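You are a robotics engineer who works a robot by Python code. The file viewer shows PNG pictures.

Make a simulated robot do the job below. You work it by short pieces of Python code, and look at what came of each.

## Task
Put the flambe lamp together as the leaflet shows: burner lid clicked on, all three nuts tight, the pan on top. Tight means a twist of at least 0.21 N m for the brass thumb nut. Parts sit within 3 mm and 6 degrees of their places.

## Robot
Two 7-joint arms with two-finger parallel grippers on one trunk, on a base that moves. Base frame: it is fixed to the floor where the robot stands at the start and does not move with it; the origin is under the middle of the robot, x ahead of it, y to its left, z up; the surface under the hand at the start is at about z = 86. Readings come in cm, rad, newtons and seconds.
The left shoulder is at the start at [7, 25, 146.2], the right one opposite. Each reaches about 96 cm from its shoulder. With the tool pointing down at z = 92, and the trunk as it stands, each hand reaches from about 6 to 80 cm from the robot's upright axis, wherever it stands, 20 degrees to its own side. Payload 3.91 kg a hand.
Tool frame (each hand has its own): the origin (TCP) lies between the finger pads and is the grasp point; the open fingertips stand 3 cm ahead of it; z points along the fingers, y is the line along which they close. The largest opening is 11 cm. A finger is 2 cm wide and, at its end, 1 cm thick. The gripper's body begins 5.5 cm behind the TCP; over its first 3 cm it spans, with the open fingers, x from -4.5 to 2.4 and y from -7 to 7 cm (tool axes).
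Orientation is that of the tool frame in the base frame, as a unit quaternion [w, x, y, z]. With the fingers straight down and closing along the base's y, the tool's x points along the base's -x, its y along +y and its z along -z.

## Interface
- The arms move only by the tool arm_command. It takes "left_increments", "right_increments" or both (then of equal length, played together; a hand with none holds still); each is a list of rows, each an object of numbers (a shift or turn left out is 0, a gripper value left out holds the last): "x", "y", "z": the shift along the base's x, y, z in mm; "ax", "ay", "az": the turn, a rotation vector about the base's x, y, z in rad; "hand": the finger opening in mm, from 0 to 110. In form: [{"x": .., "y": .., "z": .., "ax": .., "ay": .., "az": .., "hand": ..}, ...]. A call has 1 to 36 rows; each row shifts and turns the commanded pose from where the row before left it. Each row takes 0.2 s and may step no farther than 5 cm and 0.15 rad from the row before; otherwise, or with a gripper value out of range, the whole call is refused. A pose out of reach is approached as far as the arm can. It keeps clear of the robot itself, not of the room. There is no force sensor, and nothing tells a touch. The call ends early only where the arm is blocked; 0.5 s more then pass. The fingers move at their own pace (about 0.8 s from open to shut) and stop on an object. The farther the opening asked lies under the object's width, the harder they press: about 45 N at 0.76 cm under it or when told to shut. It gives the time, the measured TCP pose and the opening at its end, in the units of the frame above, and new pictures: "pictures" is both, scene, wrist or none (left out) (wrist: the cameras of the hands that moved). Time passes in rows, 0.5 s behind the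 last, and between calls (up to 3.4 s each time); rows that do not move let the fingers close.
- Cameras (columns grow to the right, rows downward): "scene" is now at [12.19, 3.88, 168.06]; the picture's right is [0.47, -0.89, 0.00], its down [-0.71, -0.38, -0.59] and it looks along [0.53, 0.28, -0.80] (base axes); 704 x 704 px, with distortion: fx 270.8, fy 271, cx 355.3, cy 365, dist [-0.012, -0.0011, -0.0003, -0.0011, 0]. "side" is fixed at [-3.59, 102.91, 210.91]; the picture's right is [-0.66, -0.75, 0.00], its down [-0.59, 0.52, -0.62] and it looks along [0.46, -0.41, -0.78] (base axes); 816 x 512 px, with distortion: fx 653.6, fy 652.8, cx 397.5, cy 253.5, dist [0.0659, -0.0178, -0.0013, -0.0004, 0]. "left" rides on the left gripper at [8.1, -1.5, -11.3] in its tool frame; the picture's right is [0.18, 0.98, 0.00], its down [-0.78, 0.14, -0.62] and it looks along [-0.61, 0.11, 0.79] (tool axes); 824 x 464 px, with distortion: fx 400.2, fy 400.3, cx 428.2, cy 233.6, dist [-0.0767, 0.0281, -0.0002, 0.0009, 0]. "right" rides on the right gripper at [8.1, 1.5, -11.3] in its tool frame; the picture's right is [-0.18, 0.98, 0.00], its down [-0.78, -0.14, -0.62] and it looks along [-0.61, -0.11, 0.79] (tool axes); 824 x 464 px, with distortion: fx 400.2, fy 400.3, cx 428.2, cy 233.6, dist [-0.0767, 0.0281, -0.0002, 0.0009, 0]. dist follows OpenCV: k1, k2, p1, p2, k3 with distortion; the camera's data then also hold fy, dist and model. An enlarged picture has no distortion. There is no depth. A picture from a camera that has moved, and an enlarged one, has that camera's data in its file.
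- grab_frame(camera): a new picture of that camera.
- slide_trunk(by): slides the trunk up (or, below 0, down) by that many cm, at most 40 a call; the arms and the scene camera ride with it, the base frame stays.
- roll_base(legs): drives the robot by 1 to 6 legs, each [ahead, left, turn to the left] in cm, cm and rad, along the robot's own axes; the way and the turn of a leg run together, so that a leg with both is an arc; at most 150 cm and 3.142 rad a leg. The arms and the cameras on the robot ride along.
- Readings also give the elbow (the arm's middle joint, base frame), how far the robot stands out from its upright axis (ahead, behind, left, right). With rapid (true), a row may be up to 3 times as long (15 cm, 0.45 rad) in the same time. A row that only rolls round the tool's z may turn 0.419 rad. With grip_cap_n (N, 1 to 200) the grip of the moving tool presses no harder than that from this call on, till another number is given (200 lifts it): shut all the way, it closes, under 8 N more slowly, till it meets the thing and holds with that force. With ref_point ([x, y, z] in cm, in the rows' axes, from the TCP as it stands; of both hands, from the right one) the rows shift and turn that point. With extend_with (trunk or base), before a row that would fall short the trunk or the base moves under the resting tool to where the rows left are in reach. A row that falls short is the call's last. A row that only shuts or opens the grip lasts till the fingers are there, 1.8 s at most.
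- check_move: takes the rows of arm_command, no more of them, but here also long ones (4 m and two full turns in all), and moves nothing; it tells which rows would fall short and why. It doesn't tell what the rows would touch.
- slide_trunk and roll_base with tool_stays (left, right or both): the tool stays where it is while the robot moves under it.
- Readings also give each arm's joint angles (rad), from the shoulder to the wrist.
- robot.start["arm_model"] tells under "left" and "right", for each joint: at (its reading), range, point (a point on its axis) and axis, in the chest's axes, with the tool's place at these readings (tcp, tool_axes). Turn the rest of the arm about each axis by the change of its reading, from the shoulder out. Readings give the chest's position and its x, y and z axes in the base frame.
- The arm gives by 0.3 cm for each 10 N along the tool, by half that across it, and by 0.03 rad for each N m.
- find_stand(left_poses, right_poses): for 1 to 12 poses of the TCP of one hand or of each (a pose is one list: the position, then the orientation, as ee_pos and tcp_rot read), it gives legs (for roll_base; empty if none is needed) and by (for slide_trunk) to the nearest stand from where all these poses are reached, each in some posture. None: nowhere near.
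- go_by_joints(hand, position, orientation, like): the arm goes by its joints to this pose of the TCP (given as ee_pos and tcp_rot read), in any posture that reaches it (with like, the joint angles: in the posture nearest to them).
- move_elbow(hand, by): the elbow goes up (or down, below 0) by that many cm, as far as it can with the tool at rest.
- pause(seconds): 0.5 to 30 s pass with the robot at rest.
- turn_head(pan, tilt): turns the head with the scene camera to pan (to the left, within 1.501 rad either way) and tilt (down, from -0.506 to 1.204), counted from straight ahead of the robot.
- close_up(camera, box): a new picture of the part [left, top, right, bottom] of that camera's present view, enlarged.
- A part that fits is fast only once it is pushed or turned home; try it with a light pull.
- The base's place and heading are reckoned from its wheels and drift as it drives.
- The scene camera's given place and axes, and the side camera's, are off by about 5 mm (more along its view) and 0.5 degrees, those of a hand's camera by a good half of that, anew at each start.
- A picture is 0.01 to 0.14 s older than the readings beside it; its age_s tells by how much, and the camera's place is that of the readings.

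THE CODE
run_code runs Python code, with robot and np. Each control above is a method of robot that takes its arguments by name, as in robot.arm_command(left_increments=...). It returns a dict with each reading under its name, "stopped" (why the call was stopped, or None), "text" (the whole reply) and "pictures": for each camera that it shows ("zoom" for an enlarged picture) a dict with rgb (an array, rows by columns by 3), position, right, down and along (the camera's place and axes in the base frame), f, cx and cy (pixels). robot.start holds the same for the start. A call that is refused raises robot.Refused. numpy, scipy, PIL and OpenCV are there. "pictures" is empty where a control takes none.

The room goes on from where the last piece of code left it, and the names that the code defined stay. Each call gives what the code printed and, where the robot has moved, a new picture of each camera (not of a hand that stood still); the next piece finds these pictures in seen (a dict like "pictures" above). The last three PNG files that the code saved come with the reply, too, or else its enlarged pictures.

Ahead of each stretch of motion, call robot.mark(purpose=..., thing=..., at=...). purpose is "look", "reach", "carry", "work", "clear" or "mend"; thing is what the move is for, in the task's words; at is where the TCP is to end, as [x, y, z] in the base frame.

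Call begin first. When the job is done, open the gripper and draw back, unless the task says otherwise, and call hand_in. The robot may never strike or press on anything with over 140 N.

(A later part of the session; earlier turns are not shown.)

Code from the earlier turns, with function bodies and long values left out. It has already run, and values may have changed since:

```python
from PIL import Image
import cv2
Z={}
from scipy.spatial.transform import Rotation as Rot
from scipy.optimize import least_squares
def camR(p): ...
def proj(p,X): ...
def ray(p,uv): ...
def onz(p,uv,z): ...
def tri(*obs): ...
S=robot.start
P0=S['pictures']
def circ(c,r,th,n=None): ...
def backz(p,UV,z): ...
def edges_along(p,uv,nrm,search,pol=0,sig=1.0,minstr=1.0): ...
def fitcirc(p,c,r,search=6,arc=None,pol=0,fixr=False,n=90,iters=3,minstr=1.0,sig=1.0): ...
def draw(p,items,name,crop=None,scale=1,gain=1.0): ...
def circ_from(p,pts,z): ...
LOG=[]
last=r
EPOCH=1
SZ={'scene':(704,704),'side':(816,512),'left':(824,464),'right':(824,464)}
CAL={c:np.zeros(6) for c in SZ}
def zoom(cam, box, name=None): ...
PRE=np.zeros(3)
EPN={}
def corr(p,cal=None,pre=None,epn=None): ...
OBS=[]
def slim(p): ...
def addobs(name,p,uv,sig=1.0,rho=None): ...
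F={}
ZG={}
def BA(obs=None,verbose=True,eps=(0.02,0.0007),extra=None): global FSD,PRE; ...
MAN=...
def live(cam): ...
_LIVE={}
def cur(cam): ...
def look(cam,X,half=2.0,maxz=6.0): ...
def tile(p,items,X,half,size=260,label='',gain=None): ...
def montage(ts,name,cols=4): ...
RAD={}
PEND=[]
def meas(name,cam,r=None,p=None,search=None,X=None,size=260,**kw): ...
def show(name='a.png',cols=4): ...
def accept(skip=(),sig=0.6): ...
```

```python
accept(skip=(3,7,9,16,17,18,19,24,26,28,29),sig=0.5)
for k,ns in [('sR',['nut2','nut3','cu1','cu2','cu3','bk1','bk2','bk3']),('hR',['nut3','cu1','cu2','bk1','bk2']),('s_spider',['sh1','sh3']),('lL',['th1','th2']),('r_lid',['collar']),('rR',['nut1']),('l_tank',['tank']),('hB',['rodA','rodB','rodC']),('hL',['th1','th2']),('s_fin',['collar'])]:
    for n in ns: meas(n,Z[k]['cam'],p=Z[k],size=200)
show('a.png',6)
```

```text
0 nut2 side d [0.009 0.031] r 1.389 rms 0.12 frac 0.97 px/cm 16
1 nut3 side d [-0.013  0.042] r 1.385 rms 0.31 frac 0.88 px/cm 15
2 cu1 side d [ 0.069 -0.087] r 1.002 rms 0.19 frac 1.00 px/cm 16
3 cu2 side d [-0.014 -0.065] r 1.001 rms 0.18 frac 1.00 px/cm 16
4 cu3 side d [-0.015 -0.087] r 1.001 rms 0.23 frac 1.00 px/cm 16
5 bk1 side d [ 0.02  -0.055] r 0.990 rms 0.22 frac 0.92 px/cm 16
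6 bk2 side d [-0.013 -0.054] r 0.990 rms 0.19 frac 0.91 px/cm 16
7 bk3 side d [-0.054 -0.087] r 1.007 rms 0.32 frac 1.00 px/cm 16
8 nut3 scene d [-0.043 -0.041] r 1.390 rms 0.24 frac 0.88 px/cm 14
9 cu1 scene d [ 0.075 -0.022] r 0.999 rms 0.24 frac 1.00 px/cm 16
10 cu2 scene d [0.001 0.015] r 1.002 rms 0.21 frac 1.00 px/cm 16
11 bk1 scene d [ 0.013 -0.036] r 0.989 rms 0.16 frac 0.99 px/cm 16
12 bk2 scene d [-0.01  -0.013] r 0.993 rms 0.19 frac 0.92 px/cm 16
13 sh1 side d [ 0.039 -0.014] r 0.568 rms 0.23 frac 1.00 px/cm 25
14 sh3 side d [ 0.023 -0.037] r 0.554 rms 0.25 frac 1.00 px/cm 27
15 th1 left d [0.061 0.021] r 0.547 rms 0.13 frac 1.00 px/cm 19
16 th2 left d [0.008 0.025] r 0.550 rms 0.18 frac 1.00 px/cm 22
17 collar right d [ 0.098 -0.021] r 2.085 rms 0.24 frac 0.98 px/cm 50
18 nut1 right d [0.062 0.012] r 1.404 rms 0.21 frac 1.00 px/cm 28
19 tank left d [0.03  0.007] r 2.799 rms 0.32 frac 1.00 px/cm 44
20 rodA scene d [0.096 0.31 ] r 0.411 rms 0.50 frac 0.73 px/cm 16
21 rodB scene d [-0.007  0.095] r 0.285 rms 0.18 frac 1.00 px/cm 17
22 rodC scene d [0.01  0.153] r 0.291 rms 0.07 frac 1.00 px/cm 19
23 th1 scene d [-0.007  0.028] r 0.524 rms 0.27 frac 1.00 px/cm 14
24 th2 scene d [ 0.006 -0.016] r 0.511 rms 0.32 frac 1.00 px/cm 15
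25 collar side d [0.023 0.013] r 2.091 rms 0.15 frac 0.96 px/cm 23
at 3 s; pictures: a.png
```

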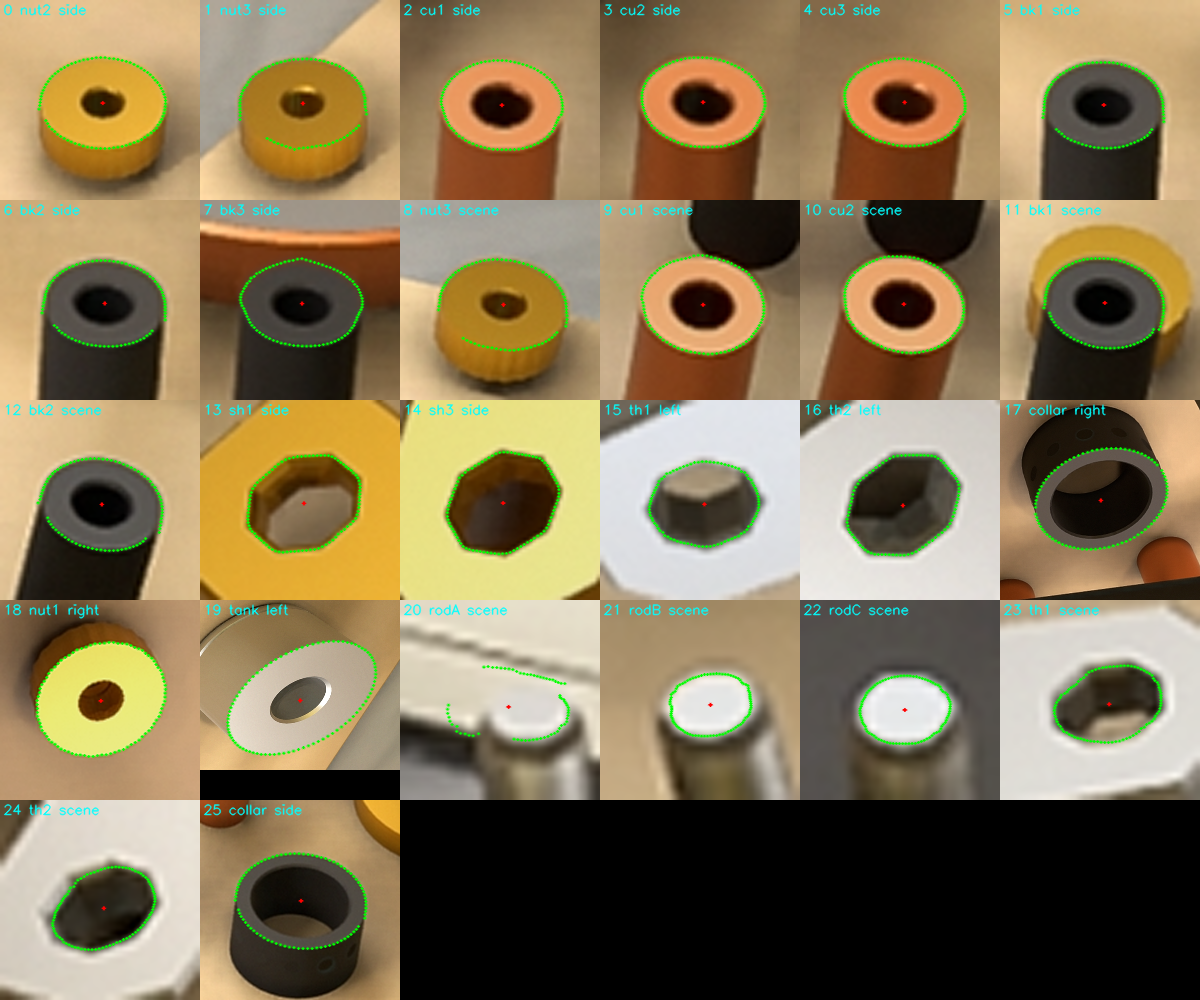

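```python
accept(skip=(20,23,24),sig=0.5)
def extra(x,ni):
    g=lambda n:x[ni[n]:ni[n]+3]; out=[]
    for ns in(['rodA','rodB','rodC'],['th1','th2','th3'],['sh1','sh2','sh3']):
        if all(n in ni for n in ns):
            for i in range(3): out.append((np.linalg.norm((g(ns[i])-g(ns[i-1]))[:2])-9.2*3**.5)/0.02)
    if 'ring' in ni: out+=list(((g('rodA')+g('rodB')+g('rodC'))/3-g('ring'))[:2]/0.01)
    return np.array(out)
sol=BA(eps=(0.03,0.001))
for ns in(['rodA','rodB','rodC'],['th1','th2','th3'],['sh1','sh2','sh3']): print([round(np.linalg.norm(F[ns[i]]-F[ns[i-1]])/3**.5,3) for i in range(3)])
for n in F: print(n,F[n],FSD[n])
for k,v in EPN.items(): print(k,v[:3],v[3:]*1000)
Z['rf1']=zoom('right',[200,175,360,315],'a.png'); Z['rf2']=zoom('right',[520,125,700,270],'b.png')
```

```text
scene [ 0.25   0.23  -0.416] [0.057 0.202 0.145] sd [0.169 0.159 0.244] [0.092 0.103 0.102]
side [ 0.157  0.276 -0.113] [-0.129  0.151 -0.124] sd [0.244 0.207 0.412] [0.081 0.096 0.104]
left [-0.058  0.176  0.316] [-0.001  0.061 -0.029] sd [0.149 0.142 0.19 ] [0.139 0.105 0.1  ]
right [ 0.101 -0.065 -0.28 ] [-0.019  0.031 -0.033] sd [0.154 0.137 0.198] [0.105 0.096 0.105]
pre [ 0.145 -0.015  0.007] rms 0.3598101741027347 89
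[np.float64(9.2), np.float64(9.216), np.float64(9.193)]
[np.float64(9.218), np.float64(9.217), np.float64(9.216)]
[np.float64(9.217), np.float64(9.216), np.float64(9.21)]
rodA [ 74.383  46.522 101.397] [0.213 0.172 0.199]
rodB [ 60.     53.446 101.397] [0.178 0.15  0.199]
rodC [ 61.201  37.57  101.4  ] [0.188 0.179 0.199]
ring [65.064 45.83  87.825] [0.23  0.174 0.294]
nut3 [91.723 24.274 88.408] [0.275 0.232 0.239]
nut2 [82.949 22.147 88.408] [0.252 0.23  0.239]
nut1 [60.199  9.772 88.411] [0.215 0.253 0.239]
cu1 [72.519 19.84  91.82 ] [0.227 0.228 0.229]
cu2 [73.603 14.14  91.821] [0.234 0.244 0.229]
cu3 [74.687  8.437 91.821] [0.242 0.262 0.229]
bk1 [78.4   20.965 93.031] [0.238 0.228 0.228]
bk2 [79.489 15.26  93.032] [0.245 0.245 0.228]
bk3 [80.577  9.555 93.032] [0.253 0.262 0.228]
th1 [63.405 61.703 89.106] [0.189 0.146 0.223]
th2 [48.447 67.28  89.104] [0.167 0.138 0.223]
th3 [60.754 77.447 89.105] [0.186 0.144 0.224]
sh1 [77.702 87.996 88.893] [0.229 0.166 0.226]
sh2 [65.384 77.845 88.892] [0.193 0.147 0.226]
sh3 [62.746 93.577 88.893] [0.194 0.163 0.226]
wind [75.026 69.94  91.859] [0.273 0.191 0.31 ]
tank [50.017 86.59  90.293] [0.173 0.147 0.222]
boss [69.669  2.667 88.975] [0.257 0.281 0.274]
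collar [68.306 11.373 89.377] [0.226 0.252 0.238]
wick [74.607 -3.845 91.807] [0.424 0.483 0.558]
pan [89.214  0.711 89.805] [0.555 0.489 0.645]
cornerR [92.642 28.183 86.734] [0.338 0.242 0.332]
cornerL [48.001 56.95  86.308] [0.198 0.163 0.325]
('left', 0) [0.017 0.012 0.007] [ 0.49  -0.645  0.3  ]
('left', 1) [-0.018 -0.008 -0.004] [-0.492  0.732 -0.341]
('right', 0) [-0.018 -0.013  0.001] [-0.456  0.68   0.28 ]
('right', 1) [ 0.02   0.011 -0.004] [ 0.429 -0.636 -0.327]
('scene', 0) [0.005 0.001 0.005] [-0.024 -0.076 -0.016]
('scene', 1) [-0.003  0.001 -0.006] [0.052 0.174 0.086]
at 3 s; pictures: a.png, b.png
```

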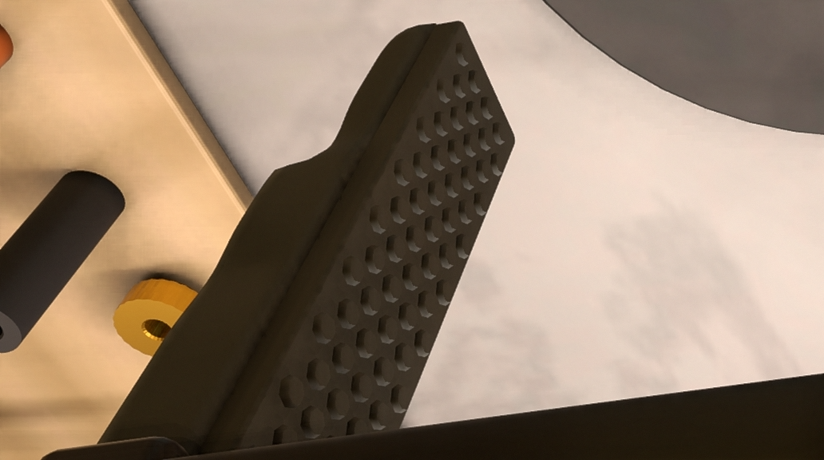

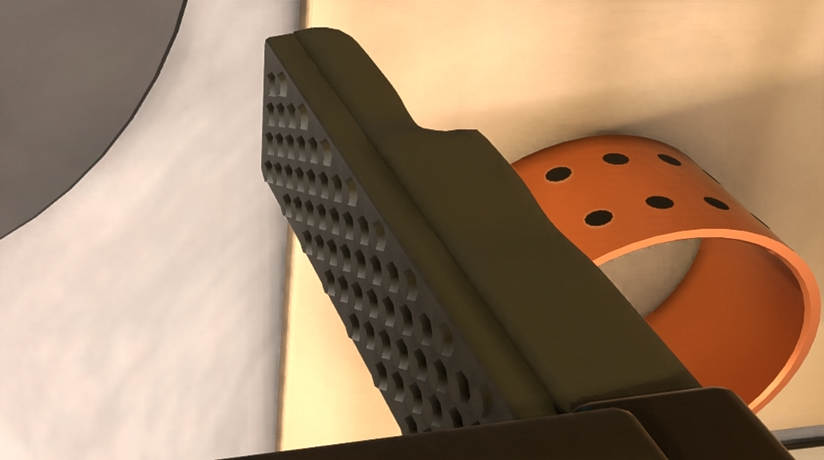

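```python
def q2R(q): return Rot.from_quat([q[1],q[2],q[3],q[0]]).as_matrix()
def R2q(R): q=Rot.from_matrix(R).as_quat(); return [q[3],q[0],q[1],q[2]]
MNT={'left':[],'right':[]}
def addmount(r,pics):
    for h in('left','right'):
        if h in pics:
            Rt=q2R(r[h+'_tcp_rot']); p=pics[h]
            MNT[h].append((Rt.T@(np.array(p['position'])-r[h+'_ee_pos']),camR(p)@Rt))
addmount(S,P0); addmount(last,seen)
def mount(h): return np.mean([m[0] for m in MNT[h]],0),Rot.from_matrix([m[1] for m in MNT[h]]).mean().as_matrix()
for h in MNT:
    for m in MNT[h]: print(h,m[0],np.round(m[1],4).tolist())
def intool(p,cal=None):
    h=p['cam']; o,R=mount(h); q=dict(p); q.pop('nom',None); d=CAL[h] if cal is None else cal
    o=o+R.T@d[:3]; R=Rot.from_rotvec(d[3:]).as_matrix()@R
    q.update(position=o,right=R[0],down=R[1],along=R[2]); return q
def ony(p,uv,y): o,d=ray(p,uv); return o+d*(y-o[1])/d[1]
for cal in(np.zeros(6),None):
    for k,y,uvs in[('rf1',-5.48,[(463,23),(515,140),(400,428),(255,420)]),('rf2',5.48,[(266,40),(262,172),(402,434),(510,415)])]:
        print(k,[ony(intool(Z[k],cal),uv,y) for uv in uvs])
Z['lf1']=zoom('left',[180,115,360,260],'a.png'); Z['lf2']=zoom('left',[500,165,680,305],'b.png')
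```

```text
left [  8.052  -1.612 -11.111] [[0.1776, 0.9841, -0.0005], [-0.7745, 0.1394, -0.6171], [-0.6072, 0.11, 0.7869]]
left [  7.953  -1.384 -11.196] [[0.1816, 0.9834, -0.0011], [-0.7752, 0.1425, -0.6154], [-0.605, 0.1126, 0.7882]]
right [  7.933   1.547 -11.327] [[-0.1767, 0.9843, -0.0001], [-0.7744, -0.1391, -0.6172], [-0.6075, -0.109, 0.7868]]
right [  7.983   1.316 -11.13 ] [[-0.1791, 0.9838, 0.0008], [-0.775, -0.1406, -0.6161], [-0.606, -0.111, 0.7877]]
rf1 [array([ 0.73 , -5.48 ,  2.903]), array([-1.12, -5.48,  2.89]), array([-1.131, -5.48 , -2.232]), array([ 0.744, -5.48 , -3.774])]
rf2 [array([0.72 , 5.48 , 3.054]), array([-1.159,  5.48 ,  3.022]), array([-1.161,  5.48 , -2.136]), array([ 0.732,  5.48 , -3.966])]
rf1 [array([ 0.804, -5.48 ,  2.998]), array([-1.08 , -5.48 ,  2.982]), array([-1.093, -5.48 , -2.238]), array([ 0.815, -5.48 , -3.808])]
rf2 [array([1.162, 5.48 , 2.405]), array([-0.658,  5.48 ,  2.38 ]), array([-0.661,  5.48 , -2.61 ]), array([ 1.172,  5.48 , -4.384])]
at 3 s; pictures: a.png, b.png
```

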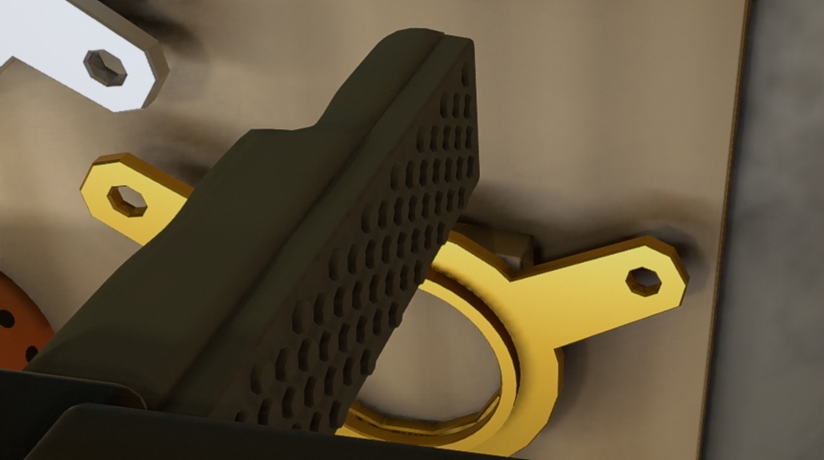

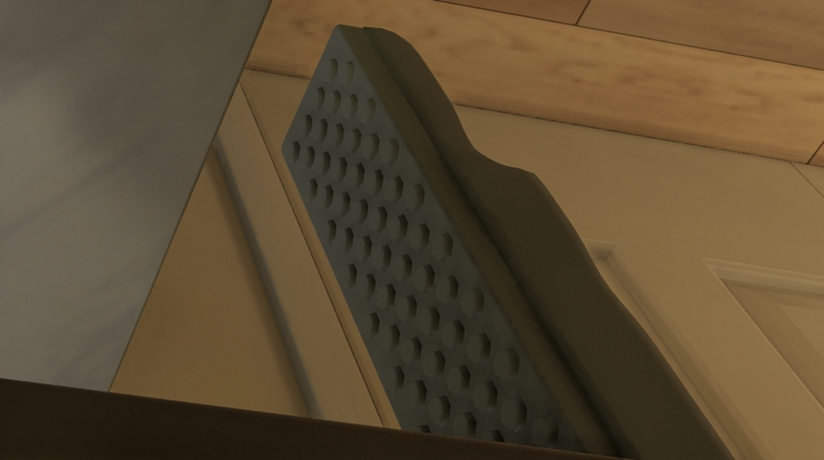

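```python
def nommount(h):
    s=1 if h=='left' else -1
    a=np.radians(10.3); b=np.radians(38.03)
    r=np.array([s*np.sin(a),np.cos(a),0]); al=np.array([-np.cos(a)*np.sin(b),s*np.sin(a)*np.sin(b),np.cos(b)]); d=np.cross(al,r)
    return np.array([8.08,-s*1.48,-11.27]),np.array([r,d,al])
mount=nommount
print(nommount('left')[1])
FING={'right':[('rf1',-5.48,(463,23),(515,140),(400,428)),('rf2',5.48,(266,40),(262,172),(402,434))],
      'left':[('lf1',-5.495,(473,39),(479,176),(335,434)),('lf2',5.495,(337,26),(282,149),(399,428))]}
def fingres(h,cal,w=0.935,zt=2.97):
    out=[]
    for k,y,a,b,c in FING[h]:
        p=intool(Z[k],cal); U=proj(p,[[w,y,zt],[-w,y,zt],[-w,y,-2.2]])
        t=U[2]-U[1]; t/=np.linalg.norm(t)
        out+=list(U[0]-a)+list(U[1]-b)+[np.cross(t,np.array(c)-U[1])]
    return np.array(out)
for h in FING:
    f=lambda x:np.r_[fingres(h,x[:6],x[6])/1.5,x[:3]/.3,(x[3:6]-CAL[h][3:])/.002]
    s=least_squares(f,np.r_[np.zeros(6),.93]); print(h,s.x[:3],np.degrees(s.x[3:6]),s.x[6],fingres(h,s.x[:6],s.x[6]),'BA',CAL[h][:3])
```

```text
[[ 0.179  0.984  0.   ]
 [-0.775  0.141 -0.616]
 [-0.606  0.11   0.788]]
right [-0.025 -0.075  0.001] [-0.02   0.057 -0.112] 0.93767679250476 [-0.624 -0.89   0.538 -0.201 -0.052 -0.03   1.035 -0.212  0.232  0.36 ] BA [ 0.101 -0.065 -0.28 ]
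left [-0.006  0.187  0.483] [ 0.07   0.066 -0.003] 0.9412817995550654 [ 0.822 -0.021  0.417  1.108 -0.994 -0.274 -0.059 -1.087  0.204  1.025] BA [-0.058  0.176  0.316]
at 3 s; pictures: none, as the robot has not moved
```

```python
FCAL={}
def fitF():
    for h in FING:
        f=lambda x:np.r_[fingres(h,x[:6],x[6])/1.5,x[:3]/.3,(x[3:6]-CAL[h][3:])/.0007]
        FCAL[h]=least_squares(f,np.r_[np.zeros(6),.93]).x[:6]
fitF()
def extra(x,ni):
    g=lambda n:x[ni[n]:ni[n]+3]; out=[]
    for ns in(['rodA','rodB','rodC'],['th1','th2','th3'],['sh1','sh2','sh3']):
        if all(n in ni for n in ns):
            for i in range(3): out.append((np.linalg.norm((g(ns[i])-g(ns[i-1]))[:2])-9.2*3**.5)/0.02)
    if 'ring' in ni: out+=list(((g('rodA')+g('rodB')+g('rodC'))/3-g('ring'))[:2]/0.01)
    for h,i in(('left',12),('right',18)): out+=list((x[i:i+3]-FCAL[h][:3])/0.06)
    return np.array(out)
sol=BA(eps=(0.03,0.001),extra=extra); fitF()
for n in F: print(n,F[n],FSD[n])
def intool(p,cal=None):
    h=p['cam']; o,R=mount(h); q=dict(p); q.pop('nom',None); d=FCAL[h] if cal is None else cal
    o=o+R.T@d[:3]; R=Rot.from_rotvec(d[3:]).as_matrix()@R
    q.update(position=o,right=R[0],down=R[1],along=R[2]); return q
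def tool(h,p=None):
    p=cur(h) if p is None else p; w=corr(p); t=intool(p)
    Rt=camR(w).T@camR(t); return w['position']-Rt@t['position'],Rt
R0=np.diag([-1.,1,-1])
def RZ(deg): return Rot.from_euler('z',deg,degrees=True).as_matrix()
def ori(psi,tilt=0): return RZ(psi)@R0@Rot.from_euler('y',tilt,degrees=True).as_matrix()
def yaw(R): return np.degrees(np.arctan2(-R[0,1],R[1,1]))
def state(h):
    p,R=tool(h); e=Rot.from_matrix(R@ori(yaw(R)).T).as_rotvec()
    print(h,'tcp',p,'yaw %.2f'%yaw(R),'tilt(mrad)',e[:2]*1000,'read-est',np.array(last[h+'_ee_pos'])-p,'w',last[h+'_gripper_width'],'q',last[h+'_joint angles']); return p,R
def dense(pts,blend):
    pts=[np.array(p,float) for p in pts]; out=[pts[0]]
    for i in range(1,len(pts)-1):
        a,b,c=pts[i-1],pts[i],pts[i+1]; la,lc=np.linalg.norm(b-a),np.linalg.norm(c-b)
        bl=blend[i-1] if np.ndim(blend) else blend
        s=b+(a-b)/la*min(bl,la*(0.5 if i>1 else .8)); e=b+(c-b)/lc*min(bl,lc*(0.5 if i<len(pts)-2 else .8))
        out+=[(1-t)**2*s+2*t*(1-t)*b+t*t*e for t in np.linspace(0,1,12)]
    out.append(pts[-1]); out=np.array(out); L=np.r_[0,np.cumsum(np.linalg.norm(np.diff(out,axis=0),axis=1)+1e-9)]
    s=np.linspace(0,L[-1],400); return np.c_[[np.interp(s,L,out[:,k]) for k in range(3)]].T
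def plan(p0,Ra,pts,Rb=None,rot=(0,1),hand=None,hand_at=0.0,v=4.2,acc=1.4,blend=4,n=None,rv=None,vend=None):
    P=dense([p0]+list(pts),blend); u=np.linspace(0,1,len(P))
    w=np.zeros(3) if Rb is None else Rot.from_matrix(Rb@Ra.T).as_rotvec()
    if rv is not None: w=np.array(rv,float)
    k=np.clip((u-rot[0])/(rot[1]-rot[0]),0,1); k=0.6*k+0.4*k*k*(3-2*k)
    dl=np.linalg.norm(np.diff(P,axis=0),axis=1); da=np.diff(k)*np.linalg.norm(w)
    ds=np.maximum(np.maximum(dl,da*v/0.135),1e-7); vm=np.full(len(P),float(v)); s=np.r_[0,np.cumsum(ds)]
    if vend: vm[s>s[-1]-vend[0]]=vend[1]
    vm[0]=vm[-1]=0.05
    for i in range(1,len(P)): vm[i]=min(vm[i],np.sqrt(vm[i-1]**2+2*acc*ds[i-1]))
    for i in range(len(P)-2,-1,-1): vm[i]=min(vm[i],np.sqrt(vm[i+1]**2+2*acc*ds[i]))
    t=np.r_[0,np.cumsum(2*ds/(vm[1:]+vm[:-1]))]; N=max(1,int(np.ceil(t[-1])),n or 0)
    ui=np.interp(np.linspace(0,t[-1],N+1),t,u); Pi=np.c_[[np.interp(ui,u,P[:,j]) for j in range(3)]].T; ki=np.interp(ui,u,k); rows=[]
    for i in range(N):
        d=(Pi[i+1]-Pi[i])*10; a=w*(ki[i+1]-ki[i]); row=dict(x=d[0],y=d[1],z=d[2],ax=a[0],ay=a[1],az=a[2]); row={q:round(float(z),5) for q,z in row.items()}
        if hand is not None and ui[i+1]>=hand_at: row['hand']=float(hand)
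        rows.append(row)
    return rows
def run(left=None,right=None,quiet=False,**kw):
    global last,EPOCH
    if left and right:
        n=max(len(left),len(right)); left=left+[{'x':0.}]*(n-len(left)); right=right+[{'x':0.}]*(n-len(right))
    a={}
    if left: a['left_increments']=left
    if right: a['right_increments']=right
    last=robot.arm_command(**a,**kw); EPOCH+=1; LOG.append({k:v for k,v in last.items() if k not in('pictures',)})
    if not quiet: print('t',last['time'],'rows',len(left or right),'stopped',last['stopped'],'chest',last['chest position'])
    if last['stopped']: print(last['text'])
    return last
def chk(left=None,right=None):
    if left and right:
        n=max(len(left),len(right)); left=left+[{'x':0.}]*(n-len(left)); right=right+[{'x':0.}]*(n-len(right))
    a={}
    if left: a['left_increments']=left
    if right: a['right_increments']=right
    r=robot.check_move(**a); print(len(left or right),r['text']); return r
pl,Rl=state('left'); pr,Rr=state('right')
p=corr(Z['h1_R']); q=corr(Z['s_fin']); 
print('fin tops',[tri((p,a),(q,b)) for a,b in[((471,604),(496,258)),((533,636),(548,205)),((470,512),(383,200)),((526,541),(435,150)),((463,427),(274,143)),((521,455),(325,95))]])
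```

```text
scene [ 0.411  0.271 -0.22 ] [0.07  0.256 0.141] sd [0.108 0.113 0.077] [0.083 0.087 0.088]
side [0.112 0.254 0.18 ] [-0.099  0.148 -0.105] sd [0.193 0.169 0.108] [0.07  0.079 0.085]
left [-0.07   0.184  0.499] [-0.077  0.101 -0.009] sd [0.05  0.053 0.05 ] [0.117 0.091 0.086]
right [ 0.038 -0.074 -0.054] [-0.066 -0.042 -0.024] sd [0.05  0.052 0.05 ] [0.089 0.086 0.092]
pre [ 0.176 -0.022  0.007] rms 0.3746742987125028 89
rodA [ 74.48   46.522 101.209] [0.065 0.069 0.06 ]
rodB [ 60.112  53.425 101.208] [0.059 0.057 0.059]
rodC [ 61.322  37.543 101.21 ] [0.069 0.059 0.059]
ring [65.304 45.829 87.474] [0.064 0.061 0.126]
nut3 [91.841 24.278 88.189] [0.108 0.094 0.095]
nut2 [83.073 22.146 88.19 ] [0.103 0.087 0.095]
nut1 [60.344  9.754 88.192] [0.106 0.085 0.094]
cu1 [72.656 19.823 91.594] [0.097 0.075 0.087]
cu2 [73.742 14.129 91.595] [0.104 0.079 0.088]
cu3 [74.828  8.432 91.594] [0.111 0.085 0.088]
bk1 [78.54  20.952 92.802] [0.098 0.08  0.09 ]
bk2 [79.63  15.252 92.802] [0.104 0.084 0.09 ]
bk3 [80.718  9.552 92.801] [0.112 0.09  0.091]
th1 [63.489 61.685 88.953] [0.066 0.062 0.063]
th2 [48.549 67.251 88.951] [0.064 0.061 0.063]
th3 [60.835 77.406 88.953] [0.07  0.062 0.063]
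sh1 [77.737 87.966 88.76 ] [0.08  0.075 0.068]
sh2 [65.449 77.815 88.759] [0.07  0.066 0.067]
sh3 [62.805 93.535 88.758] [0.083 0.064 0.068]
wind [75.107 69.92  91.689] [0.184 0.137 0.228]
tank [50.106 86.55  90.131] [0.073 0.06  0.066]
boss [69.82   2.655 88.751] [0.154 0.106 0.162]
collar [68.447 11.363 89.163] [0.107 0.088 0.097]
wick [74.762 -3.857 91.57 ] [0.36  0.389 0.514]
pan [89.353  0.716 89.572] [0.493 0.405 0.607]
cornerR [92.753 28.186 86.519] [0.222 0.132 0.245]
cornerL [48.107 56.929 86.135] [0.119 0.096 0.238]
left tcp [ 46.311  96.88  111.155] yaw 9.98 tilt(mrad) [-4.226  3.454] read-est [-0.091 -0.02   0.135] w 10.99 q [-0.017, 1.379, -0.244, 1.873, 1.306, -1.384, 0.349]
right tcp [ 61.488  47.168 107.929] yaw 9.99 tilt(mrad) [-4.596  3.121] read-est [-0.088  0.022  0.081] w 10.96 q [0.559, 0.049, -0.834, 1.696, 0.483, -2.014, 0.96]
fin tops [(array([67.542, -6.931, 86.376]), [0.03, 0.03]), (array([66.499, -8.541, 89.32 ]), [0.02, 0.02]), (array([73.552, -5.997, 86.283]), [0.1, 0.1]), (array([72.238, -7.49 , 89.241]), [0.0, 0.0]), (array([78.623, -4.017, 87.43 ]), [0.09, 0.09]), (array([78.067, -6.573, 89.083]), [0.01, 0.01])]
at 3 s; pictures: none, as the robot has not moved
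```

```python
T=F['tank']; W=F['wick']
gl=np.array([T[0],T[1],91.0]); gr=np.array([W[0],W[1],93.0])
rl=plan(pl,Rl,[gl+[0,0,9],gl],ori(6),rot=(0,.7),hand=78,blend=6,vend=(3,1.6),n=16)
rr=plan(pr,Rr,[[66,30,107.5],gr+[0,0,10],gr],ori(10),rot=(0,.7),hand=46,hand_at=.3,blend=[8,7],vend=(3,1.6))
r=chk(rl,rr); print(len(rl),len(rr))
```

```text
19 every row is in reach
16 19
at 3 s; pictures: scene, side
```

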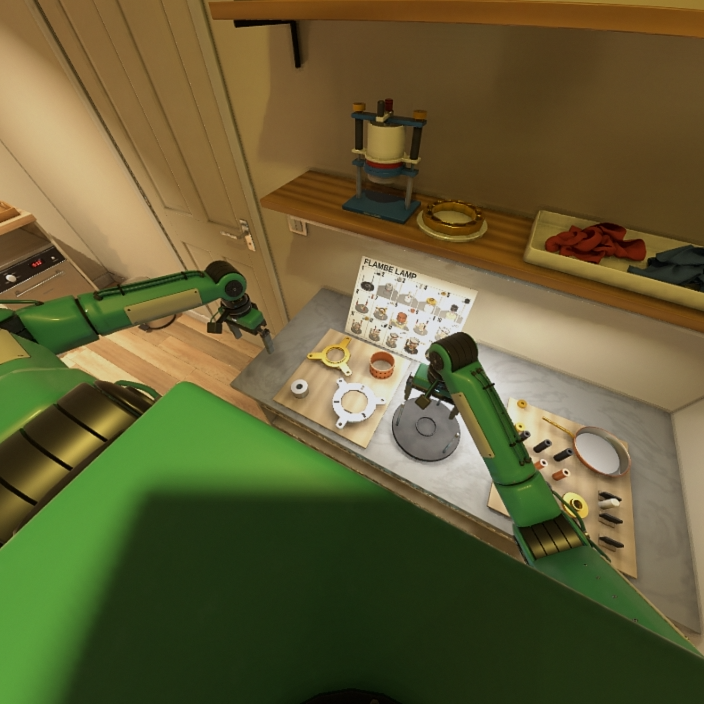

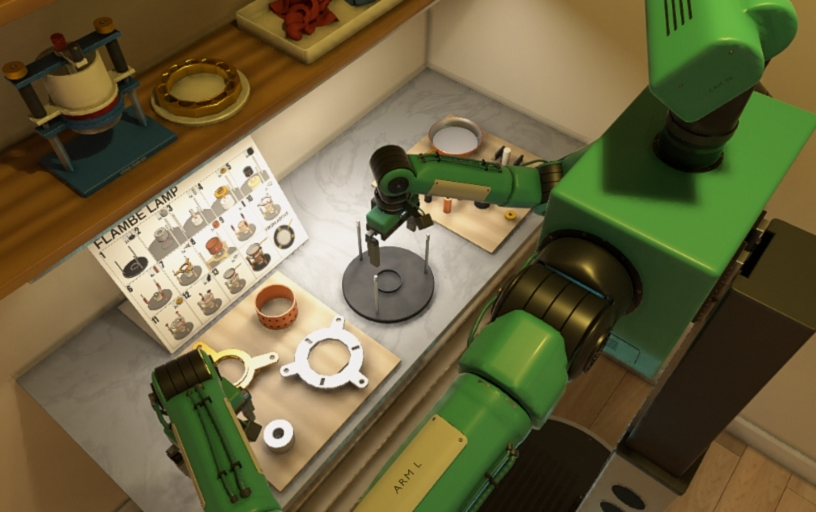

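```python
robot.mark(purpose="reach",thing="burner tank (left hand) and wick (right hand)",at=gl.tolist())
run(rl,rr)
pl,Rl=state('left'); pr,Rr=state('right'); print(gl,gr)
```

```text
t 7.9 rows 19 stopped None chest [12.74, 36.14, 146.08]
left tcp [50.026 86.268 91.114] yaw 5.84 tilt(mrad) [ 1.778 -2.397] read-est [-0.006  0.102 -0.004] w 7.82 q [0.136, 0.902, -0.562, 1.648, 0.85, -1.311, 0.344]
right tcp [74.748 -4.061 93.201] yaw 10.06 tilt(mrad) [-1.313  0.346] read-est [-0.108  0.141 -0.091] w 4.64 q [0.506, 0.956, -0.848, 1.328, 1.087, -1.23, 0.239]
[50.106 86.55  91.   ] [74.762 -3.857 93.   ]
at 8 s; pictures: scene, right, left, side
```

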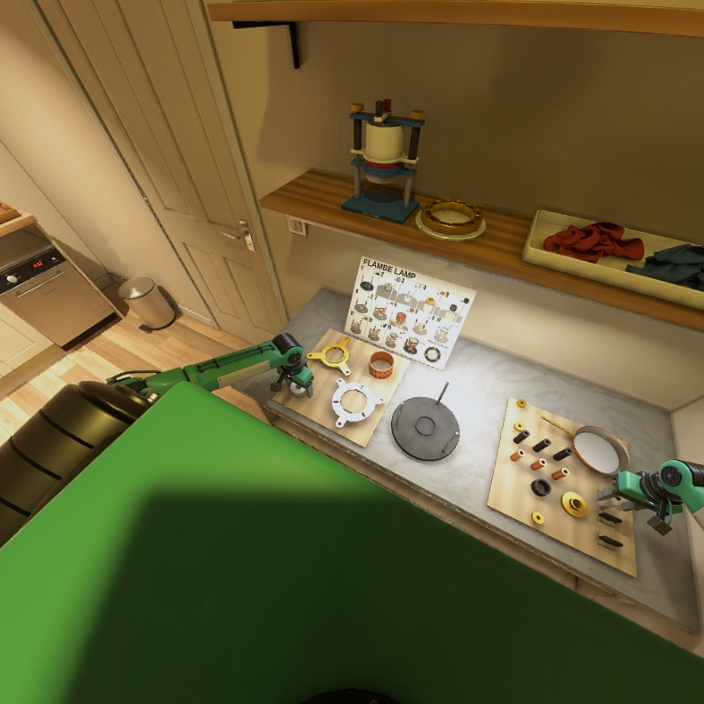

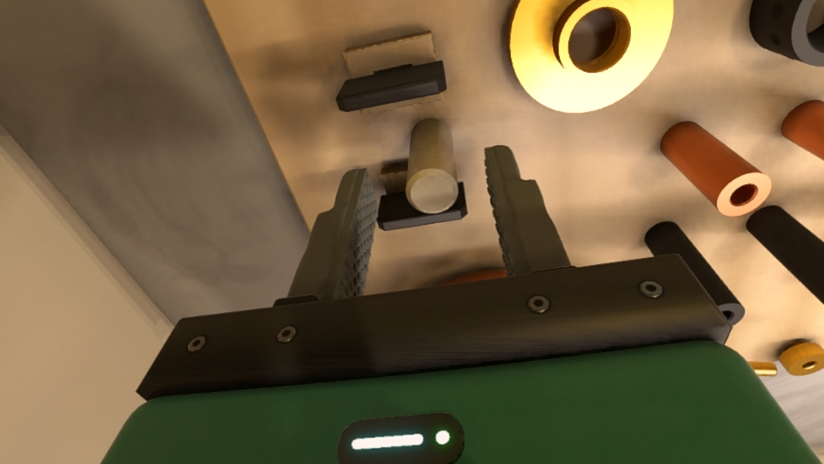

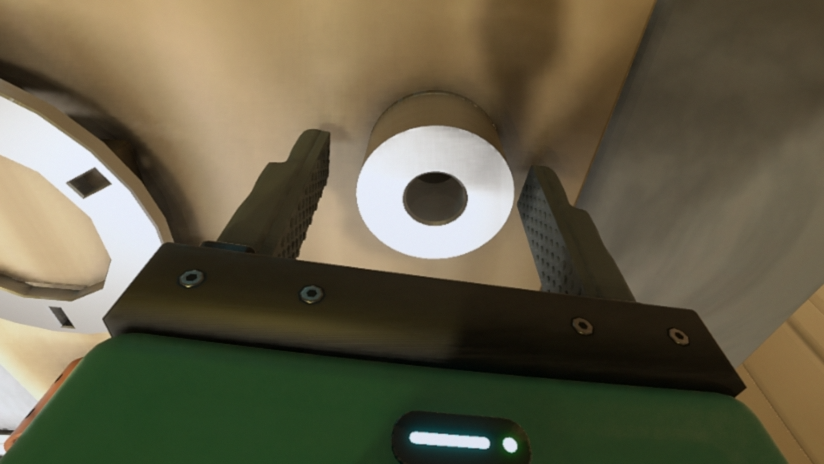

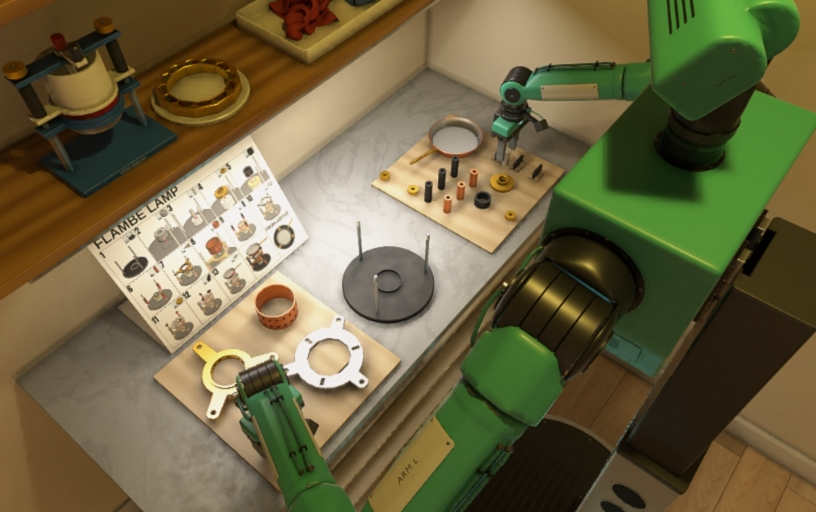

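```python
RAD['wick']=.8; RAD['boss']=1.14
meas('tank','left',size=240)
for n in ['cu3','wick','nut3']: meas(n,'right',size=240,search=12)
meas('boss','right',size=240,search=12)
for n in ['rodA','rodB','rodC','cu1','cu2','cu3','bk1','nut1','collar','th1','th2','th3','sh2']: meas(n,'scene',size=240)
meas('boss','scene',size=240); meas('boss','side',size=240)
show('a.png',5)
pw=look('right',F['wick']+[0,0,-2.4],3.0); Image.fromarray(pw['rgb']).save('b.png')
```

```text
0 tank left d [-0.039 -0.05 ] r 2.804 rms 0.12 frac 1.00 px/cm 53
1 cu3 right d [-0.048 -0.039] r 0.998 rms 0.66 frac 0.09 px/cm 96
2 wick right d [-0.089 -0.099] r 0.835 rms 0.49 frac 0.32 px/cm 154
3 nut3 right d [-0.199 -0.257] r 1.398 rms 0.52 frac 0.71 px/cm 53
4 boss right d [-0.033 -0.037] r 1.105 rms 0.50 frac 0.09 px/cm 93
5 rodA scene d [ 0.021 -0.072] r 0.287 rms 0.19 frac 1.00 px/cm 19
6 rodB scene d [ 0.013 -0.085] r 0.291 rms 0.13 frac 1.00 px/cm 21
7 rodC scene d [ 0.005 -0.075] r 0.299 rms 0.06 frac 1.00 px/cm 21
8 cu1 scene d [-0.009 -0.063] r 0.999 rms 0.12 frac 1.00 px/cm 17
9 cu2 scene d [-0.009 -0.07 ] r 1.000 rms 0.10 frac 1.00 px/cm 16
10 cu3 scene d [-0.01  -0.064] r 1.000 rms 0.11 frac 1.00 px/cm 16
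11 bk1 scene d [-0.003 -0.075] r 0.998 rms 0.21 frac 0.97 px/cm 16
12 nut1 scene d [ 0.021 -0.128] r 1.396 rms 0.10 frac 1.00 px/cm 17
13 collar scene d [ 0.022 -0.129] r 2.092 rms 0.20 frac 0.99 px/cm 16
14 th1 scene d [ 0.013 -0.073] r 0.559 rms 0.15 frac 1.00 px/cm 18
15 th2 scene d [ 0.03 -0.06] r 0.555 rms 0.13 frac 1.00 px/cm 19
16 th3 scene d [ 0.025 -0.045] r 0.556 rms 0.11 frac 1.00 px/cm 17
17 sh2 scene d [ 0.035 -0.04 ] r 0.551 rms 0.10 frac 1.00 px/cm 17
18 boss scene d [ 0.051 -0.137] r 1.141 rms 0.48 frac 1.00 px/cm 16
19 boss side d [ 0.026 -0.005] r 1.093 rms 0.45 frac 0.93 px/cm 22
at 8 s; pictures: a.png, b.png
```

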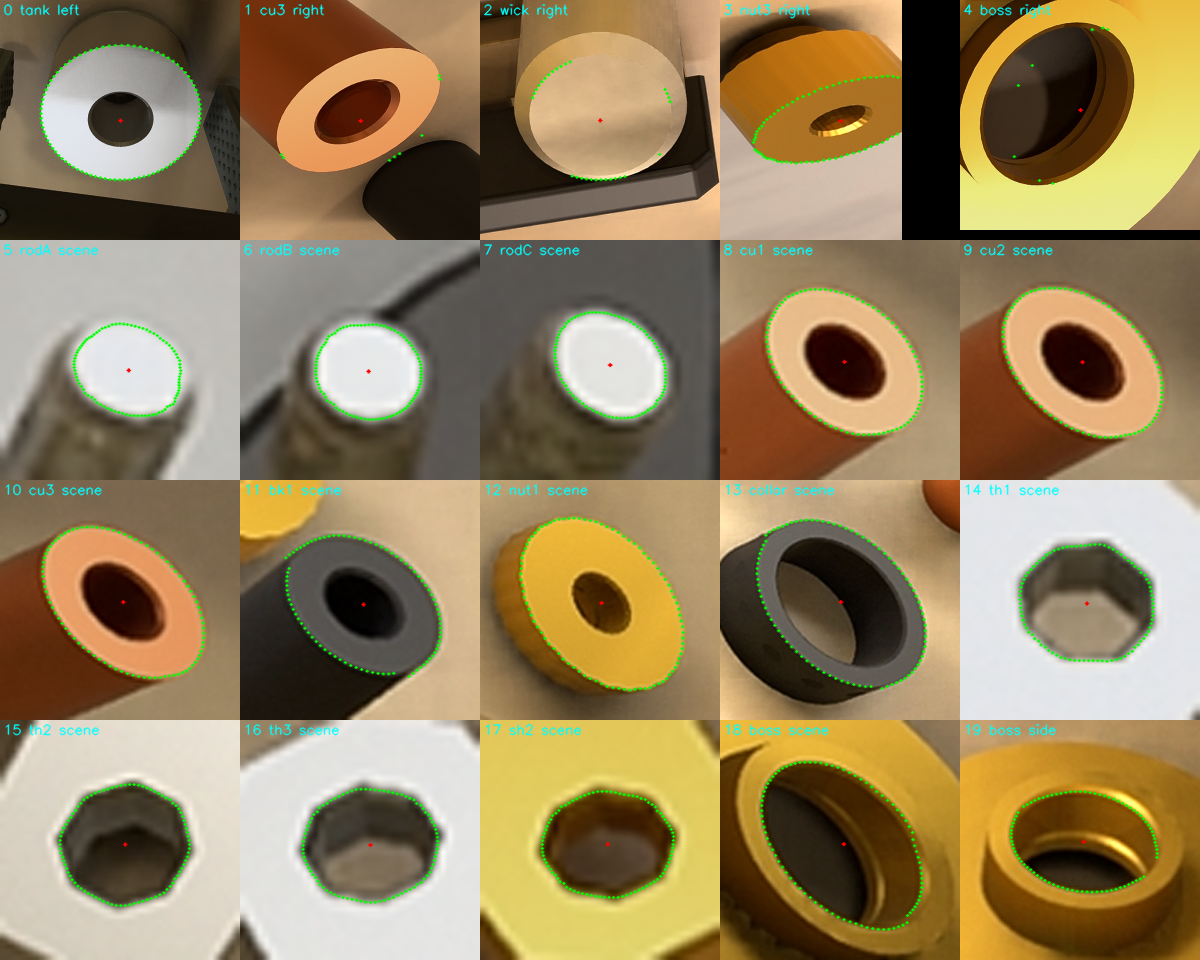

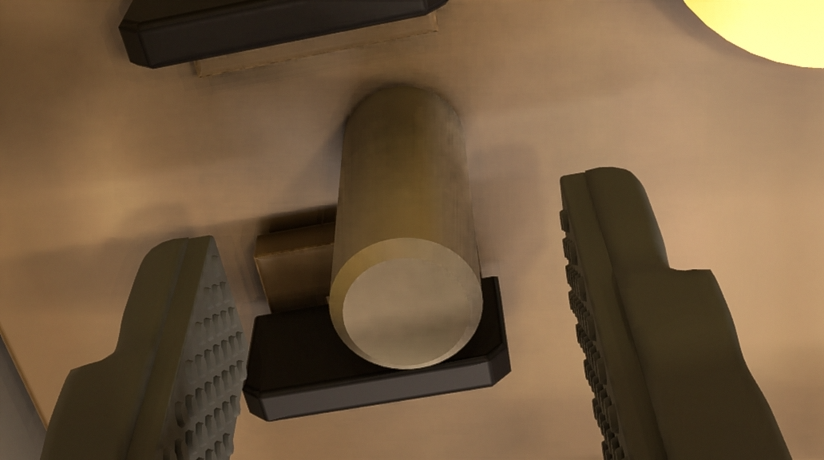

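```python
def coarse(p,c,r,rng=0.35,arc=None,pol=0,cap=None):
    c=np.array(c,float); d=np.array(p['position'])-c; a0=np.arctan2(d[1],d[0]); s=p['f']/np.linalg.norm(d)
    th=np.linspace(0,2*np.pi,72,endpoint=False) if arc is None else a0+np.concatenate([np.radians(np.linspace(a,b,max(6,int((b-a)/4)))) for a,b in arc])
    uv=proj(p,circ(c,r,th)); t=proj(p,circ(c,r,th+1e-3))-uv; t/=np.linalg.norm(t,axis=1)[:,None]
    nr=np.c_[t[:,1],-t[:,0]]; nr*=np.sign(((uv-proj(p,c))*nr).sum(1))[:,None]
    sg=float(np.clip(0.02*s,1.0,2.5)); im=np.sqrt(p['rgb'].astype(np.float32)*128); im=cv2.GaussianBlur(im,(0,0),sg)
    gx=cv2.Sobel(im,cv2.CV_32F,1,0,ksize=3)/8; gy=cv2.Sobel(im,cv2.CV_32F,0,1,ksize=3)/8; H,W=im.shape[:2]
    R=int(max(3,rng*s)); o=np.mgrid[-R:R+1,-R:R+1].reshape(2,-1).T; o=o[np.hypot(*o.T)<=R]
    U=np.round(uv[None]+o[:,None]).astype(int); ok=(U[...,0]>=0)&(U[...,0]<W)&(U[...,1]>=0)&(U[...,1]<H)
    x=U[...,0].clip(0,W-1); y=U[...,1].clip(0,H-1); g=gx[y,x]*nr[None,:,0,None]+gy[y,x]*nr[None,:,1,None]
    m=np.linalg.norm(g,axis=2)*ok
    if pol: m=m*(np.sign(g.sum(2))==pol)
    sc_=np.sqrt(m).mean(1); b=o[np.argmax(sc_)]
    return backz(p,proj(p,c)[0]+b,c[2])[0]
def meas(name,cam,r=None,p=None,search=None,X=None,size=240,rng=0.35,**kw):
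    r=RAD[name] if r is None else r; X=np.array(F[name] if X is None else X,float)
    p=look(cam,X,r*1.25+0.4) if p is None else (corr(p) if not p.get('tool') else p)
    s=p['f']/np.linalg.norm(X-p['position'])
    X1=coarse(p,X,r,rng,kw.get('arc'),kw.get('pol',0)) if rng else X
    f=fitcirc(p,X1,r,search=search or max(3,min(0.05*s,0.4*r*s)),**kw)
    lab='%d %s %s'%(len(PEND),name,cam)
    if f is None: print(lab,'no fit'); PEND.append((name,None,tile(p,[(X,r)],X,r*1.25+.2,size,lab))); return None
    print(lab,'d',f['c'][:2]-X[:2],'r %.3f rms %.2f frac %.2f px/cm %.0f'%(f['r'],f['rms'],f['frac'],s))
    PEND.append((name,f,tile(p,[f],f['c'],r*1.25+.2,size,lab))); return f
accept(skip=(1,2,3,4,18,19),sig=0.5)
meas('cu3','right'); meas('wick','right',r=0.85,minstr=.3); meas('nut3','right'); 
F['lid']=F['boss']+[0,0,-1.0]; RAD['lid']=3.1
meas('boss','right',r=1.17,pol=1); meas('boss','scene',r=1.17,pol=1); meas('boss','side',r=1.17,pol=1); meas('boss','right',r=1.17,pol=1,p=Z['r_lid'])
for cam in('right','scene','side'): meas('lid',cam)
meas('lid','right',p=Z['r_lid']); meas('wick','side',p=Z['s_fin'],r=.85,minstr=.3)
show('a.png',4)
```

```text
0 cu3 right d [-0.184 -0.161] r 1.004 rms 0.16 frac 1.00 px/cm 90
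1 wick right d [-0.102 -0.085] r 0.843 rms 0.58 frac 0.62 px/cm 142
2 nut3 right d [-0.199 -0.256] r 1.398 rms 0.52 frac 0.73 px/cm 53
3 boss right d [-0.071 -0.395] r 1.144 rms 0.56 frac 0.79 px/cm 86
4 boss scene d [ 0.051 -0.137] r 1.141 rms 0.48 frac 1.00 px/cm 16
5 boss side d [ 0.026 -0.005] r 1.094 rms 0.44 frac 0.93 px/cm 22
6 boss right d [ 0.076 -0.008] r 1.156 rms 0.12 frac 1.00 px/cm 49
7 lid right d [-0.069 -0.429] r 3.125 rms 0.08 frac 0.63 px/cm 39
8 lid scene d [ 0.058 -0.15 ] r 3.140 rms 0.09 frac 1.00 px/cm 15
9 lid side d [ 0.036 -0.037] r 3.140 rms 0.12 frac 1.00 px/cm 22
10 lid right d [ 0.078 -0.009] r 3.147 rms 0.21 frac 1.00 px/cm 48
11 wick side d [ 0.047 -0.125] r 0.802 rms 0.17 frac 0.86 px/cm 22
at 8 s; pictures: a.png
```

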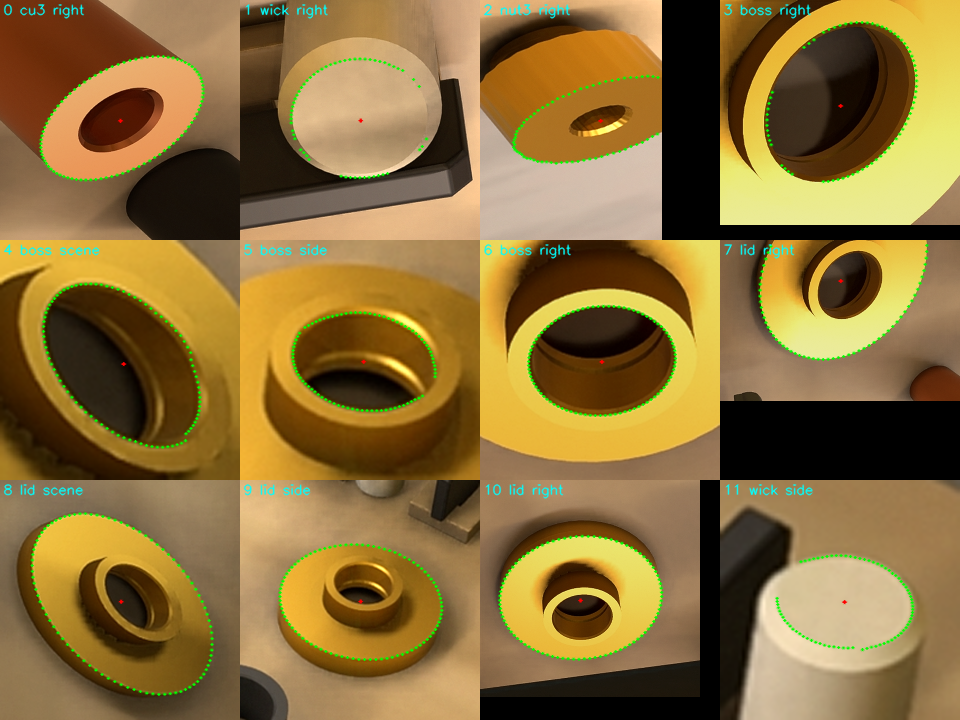

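```python
accept(skip=(1,3,4,5),sig=0.5)
f=meas('wick','right',r=1.0,X=F['wick']+[-.15,-.1,-.2],arc=[(-100,100)],minstr=.3,rng=.1)
f2=meas('wick','right',r=0.8,X=np.r_[f['c'][:2],F['wick'][2]],minstr=.2,rng=0,search=3,arc=[(-130,130)])
show('a.png',4); accept(skip=(0,))
OBS[:]=[o for o in OBS if not(o['name']=='boss' and o['sig']>1)]
EPS=(0.07,0.0012)
sol=BA(eps=EPS,extra=extra); fitF()
for n in F: print(n,F[n],FSD[n])
for k,v in EPN.items(): print(k,v[:3],v[3:]*1000)
pl,Rl=state('left'); pr,Rr=state('right')
print('tank in tool',Rl.T@(F['tank']-pl),'wick in tool',Rr.T@(F['wick']-pr))
```

```text
0 wick right d [0.029 0.005] r 1.001 rms 0.19 frac 0.96 px/cm 126
1 wick right d [-0.012  0.   ] r 0.815 rms 0.24 frac 0.97 px/cm 148
scene [ 0.288  0.128 -0.29 ] [0.179 0.187 0.044] sd [0.107 0.11  0.084] [0.075 0.076 0.07 ]
side [-0.146  0.178  0.08 ] [-0.06   0.058 -0.09 ] sd [0.176 0.157 0.107] [0.061 0.066 0.073]
left [-0.047  0.207  0.485] [-0.112  0.105 -0.061] sd [0.05  0.052 0.052] [0.114 0.095 0.08 ]
right [-0.001 -0.068 -0.038] [-0.165  0.063 -0.13 ] sd [0.05  0.052 0.053] [0.078 0.071 0.076]
pre [ 0.085 -0.081  0.006] rms 0.37140374266439 108
rodA [ 74.4    46.428 101.221] [0.061 0.064 0.062]
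rodB [ 60.049  53.364 101.221] [0.06  0.059 0.061]
rodC [ 61.227  37.472 101.223] [0.061 0.06  0.061]
ring [65.224 45.754 87.441] [0.061 0.061 0.125]
nut3 [91.791 24.087 88.065] [0.082 0.078 0.077]
nut2 [83.015 21.957 88.064] [0.079 0.075 0.078]
nut1 [60.248  9.519 88.063] [0.076 0.07  0.077]
cu1 [72.523 19.696 91.575] [0.071 0.066 0.072]
cu2 [73.6   13.988 91.575] [0.075 0.068 0.073]
cu3 [74.675  8.281 91.576] [0.077 0.071 0.072]
bk1 [78.424 20.807 92.768] [0.073 0.068 0.075]
bk2 [79.504 15.096 92.768] [0.077 0.071 0.076]
bk3 [80.584  9.383 92.766] [0.081 0.076 0.076]
th1 [63.422 61.614 88.951] [0.066 0.061 0.066]
th2 [48.495 67.214 88.952] [0.066 0.062 0.066]
th3 [60.799 77.348 88.951] [0.072 0.062 0.066]
sh1 [77.724 87.877 88.741] [0.08 0.07 0.07]
sh2 [65.42  77.747 88.741] [0.073 0.065 0.069]
sh3 [62.803 93.473 88.741] [0.083 0.065 0.07 ]
wind [75.09  69.823 91.648] [0.184 0.134 0.23 ]
tank [50.084 86.508 90.144] [0.075 0.062 0.07 ]
boss [69.718  2.341 88.674] [3.338 0.18  3.72 ]
collar [68.409 11.097 88.975] [0.078 0.069 0.078]
wick [74.476 -3.919 91.798] [0.092 0.074 0.093]
pan [89.251  0.477 89.471] [0.484 0.403 0.606]
cornerR [92.667 28.006 86.445] [0.214 0.121 0.241]
cornerL [48.025 56.888 86.156] [0.117 0.096 0.24 ]
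lid [69.805  2.332 87.568] [0.082 0.071 0.079]
('left', 0) [0.052 0.025 0.028] [ 0.301 -0.95   0.688]
('left', 1) [-0.109 -0.032  0.004] [-0.569  1.086 -0.819]
('right', 0) [-0.062 -0.021  0.009] [-0.484  0.916 -0.346]
('right', 1) [ 0.036 -0.008 -0.088] [ 0.401 -0.724  0.149]
('scene', 0) [ 0.005 -0.007 -0.022] [-0.22   0.263  0.198]
('scene', 1) [ 0.031  0.022 -0.005] [ 0.081 -0.031 -0.161]
('left', 2) [-0.019  0.009  0.001] [0.038 0.08  0.006]
('right', 2) [0.097 0.011 0.027] [-0.256 -0.063 -0.071]
('scene', 2) [-0.024 -0.01   0.022] [ 0.263 -0.101 -0.006]
left tcp [50.035 86.273 91.137] yaw 5.83 tilt(mrad) [ 1.833 -2.42 ] read-est [-0.015  0.097 -0.027] w 7.82 q [0.136, 0.902, -0.562, 1.648, 0.85, -1.311, 0.344]
right tcp [74.764 -4.033 93.159] yaw 10.04 tilt(mrad) [-1.01   0.663] read-est [-0.124  0.113 -0.049] w 4.64 q [0.506, 0.956, -0.848, 1.328, 1.087, -1.23, 0.239]
tank in tool [-0.071  0.228  0.994] wick in tool [0.263 0.163 1.361]
at 8 s; pictures: a.png
```

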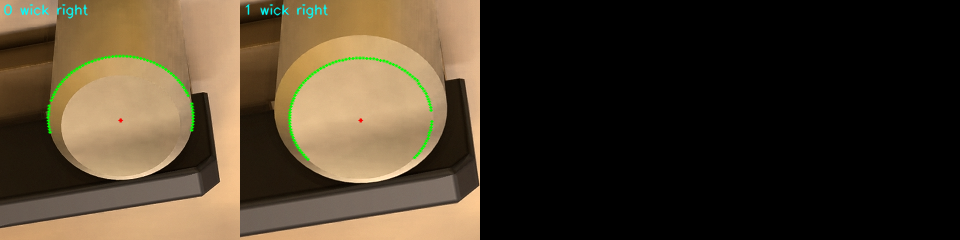

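```python
def row(d=(0,0,0),w=(0,0,0),hand=None):
    r=dict(x=d[0]*10,y=d[1]*10,z=d[2]*10,ax=w[0],ay=w[1],az=w[2]); r={k:round(float(v),5) for k,v in r.items()}
    if hand is not None: r['hand']=float(hand)
    return r
dl=F['tank']-pl; dl[2]=0; dr=F['wick']-pr; dr[2]=0; dr[:2]*=.8
run([row(dl),row(),{'hand':0}],[row(dr),row(),{'hand':0}],grip_cap_n=20)
pl,Rl=state('left'); pr,Rr=state('right')
def heldpic(h,Xt,half):
    p,R=tool(h); q=look(h,p+R@np.array(Xt,float),half); t=intool(q); t['tool']=True; return t
# tool frame turned so that z is up: X'=R0@X
def upframe(t):
    q=dict(t); q.update(position=R0@t['position'],right=R0@t['right'],down=R0@t['down'],along=R0@t['along']); q['tool']=True; return q
def held(h,name,X,r,half=None,**kw):
    """X: in the hand's upright frame (x away from the camera, y left, z up, origin TCP)"""
    t=upframe(heldpic(h,R0@np.array(X,float),half or r*1.25+.4)); f=meas(name,h,r=r,p=t,X=X,**kw)
    if f is None: return None
    c=f['c']; o=t['position']; f['c_r']=o+(c-o)*r/f['r']; print('    at given z',c,' by radius',f['c_r']); return f
ft=held('left','tank',[0,0,F['tank'][2]-pl[2]],2.8)
fw=held('right','wick',[0,0,91.55-pr[2]],1.0,arc=[(-100,100)],minstr=.3)
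fb=held('left','tankbot',[0,0,86.8-pl[2]],2.85,arc=[(-60,60)],fixr=True)
show(); PEND.clear()
```

```text
t 10.5 rows 3 stopped None chest [12.75, 36.11, 146.08]
left tcp [50.001 86.656 91.118] yaw 5.82 tilt(mrad) [2.696 2.178] read-est [-0.001 -0.136  0.162] w 5.55 q [0.141, 0.902, -0.56, 1.641, 0.855, -1.314, 0.337]
right tcp [74.328 -4.016 93.212] yaw 10.11 tilt(mrad) [3.657 3.32 ] read-est [-0.008  0.016  0.008] w 1.84 q [0.499, 0.96, -0.846, 1.337, 1.091, -1.23, 0.241]
0 tank left d [-0.037  0.008] r 2.796 rms 0.25 frac 0.99 px/cm 52
    at given z [-0.037  0.008 -0.974]  by radius [-0.026  0.01  -0.993]
1 wick right d [ 0.139 -0.037] r 0.986 rms 0.34 frac 0.79 px/cm 126
    at given z [ 0.139 -0.037 -1.662]  by radius [ 0.26  -0.059 -1.851]
2 tankbot left d [0.138 0.044] r 2.850 rms 0.39 frac 0.82 px/cm 50
    at given z [ 0.138  0.044 -4.318]  by radius [ 0.138  0.044 -4.318]
at 11 s; pictures: scene, right, left, side, a.png
```

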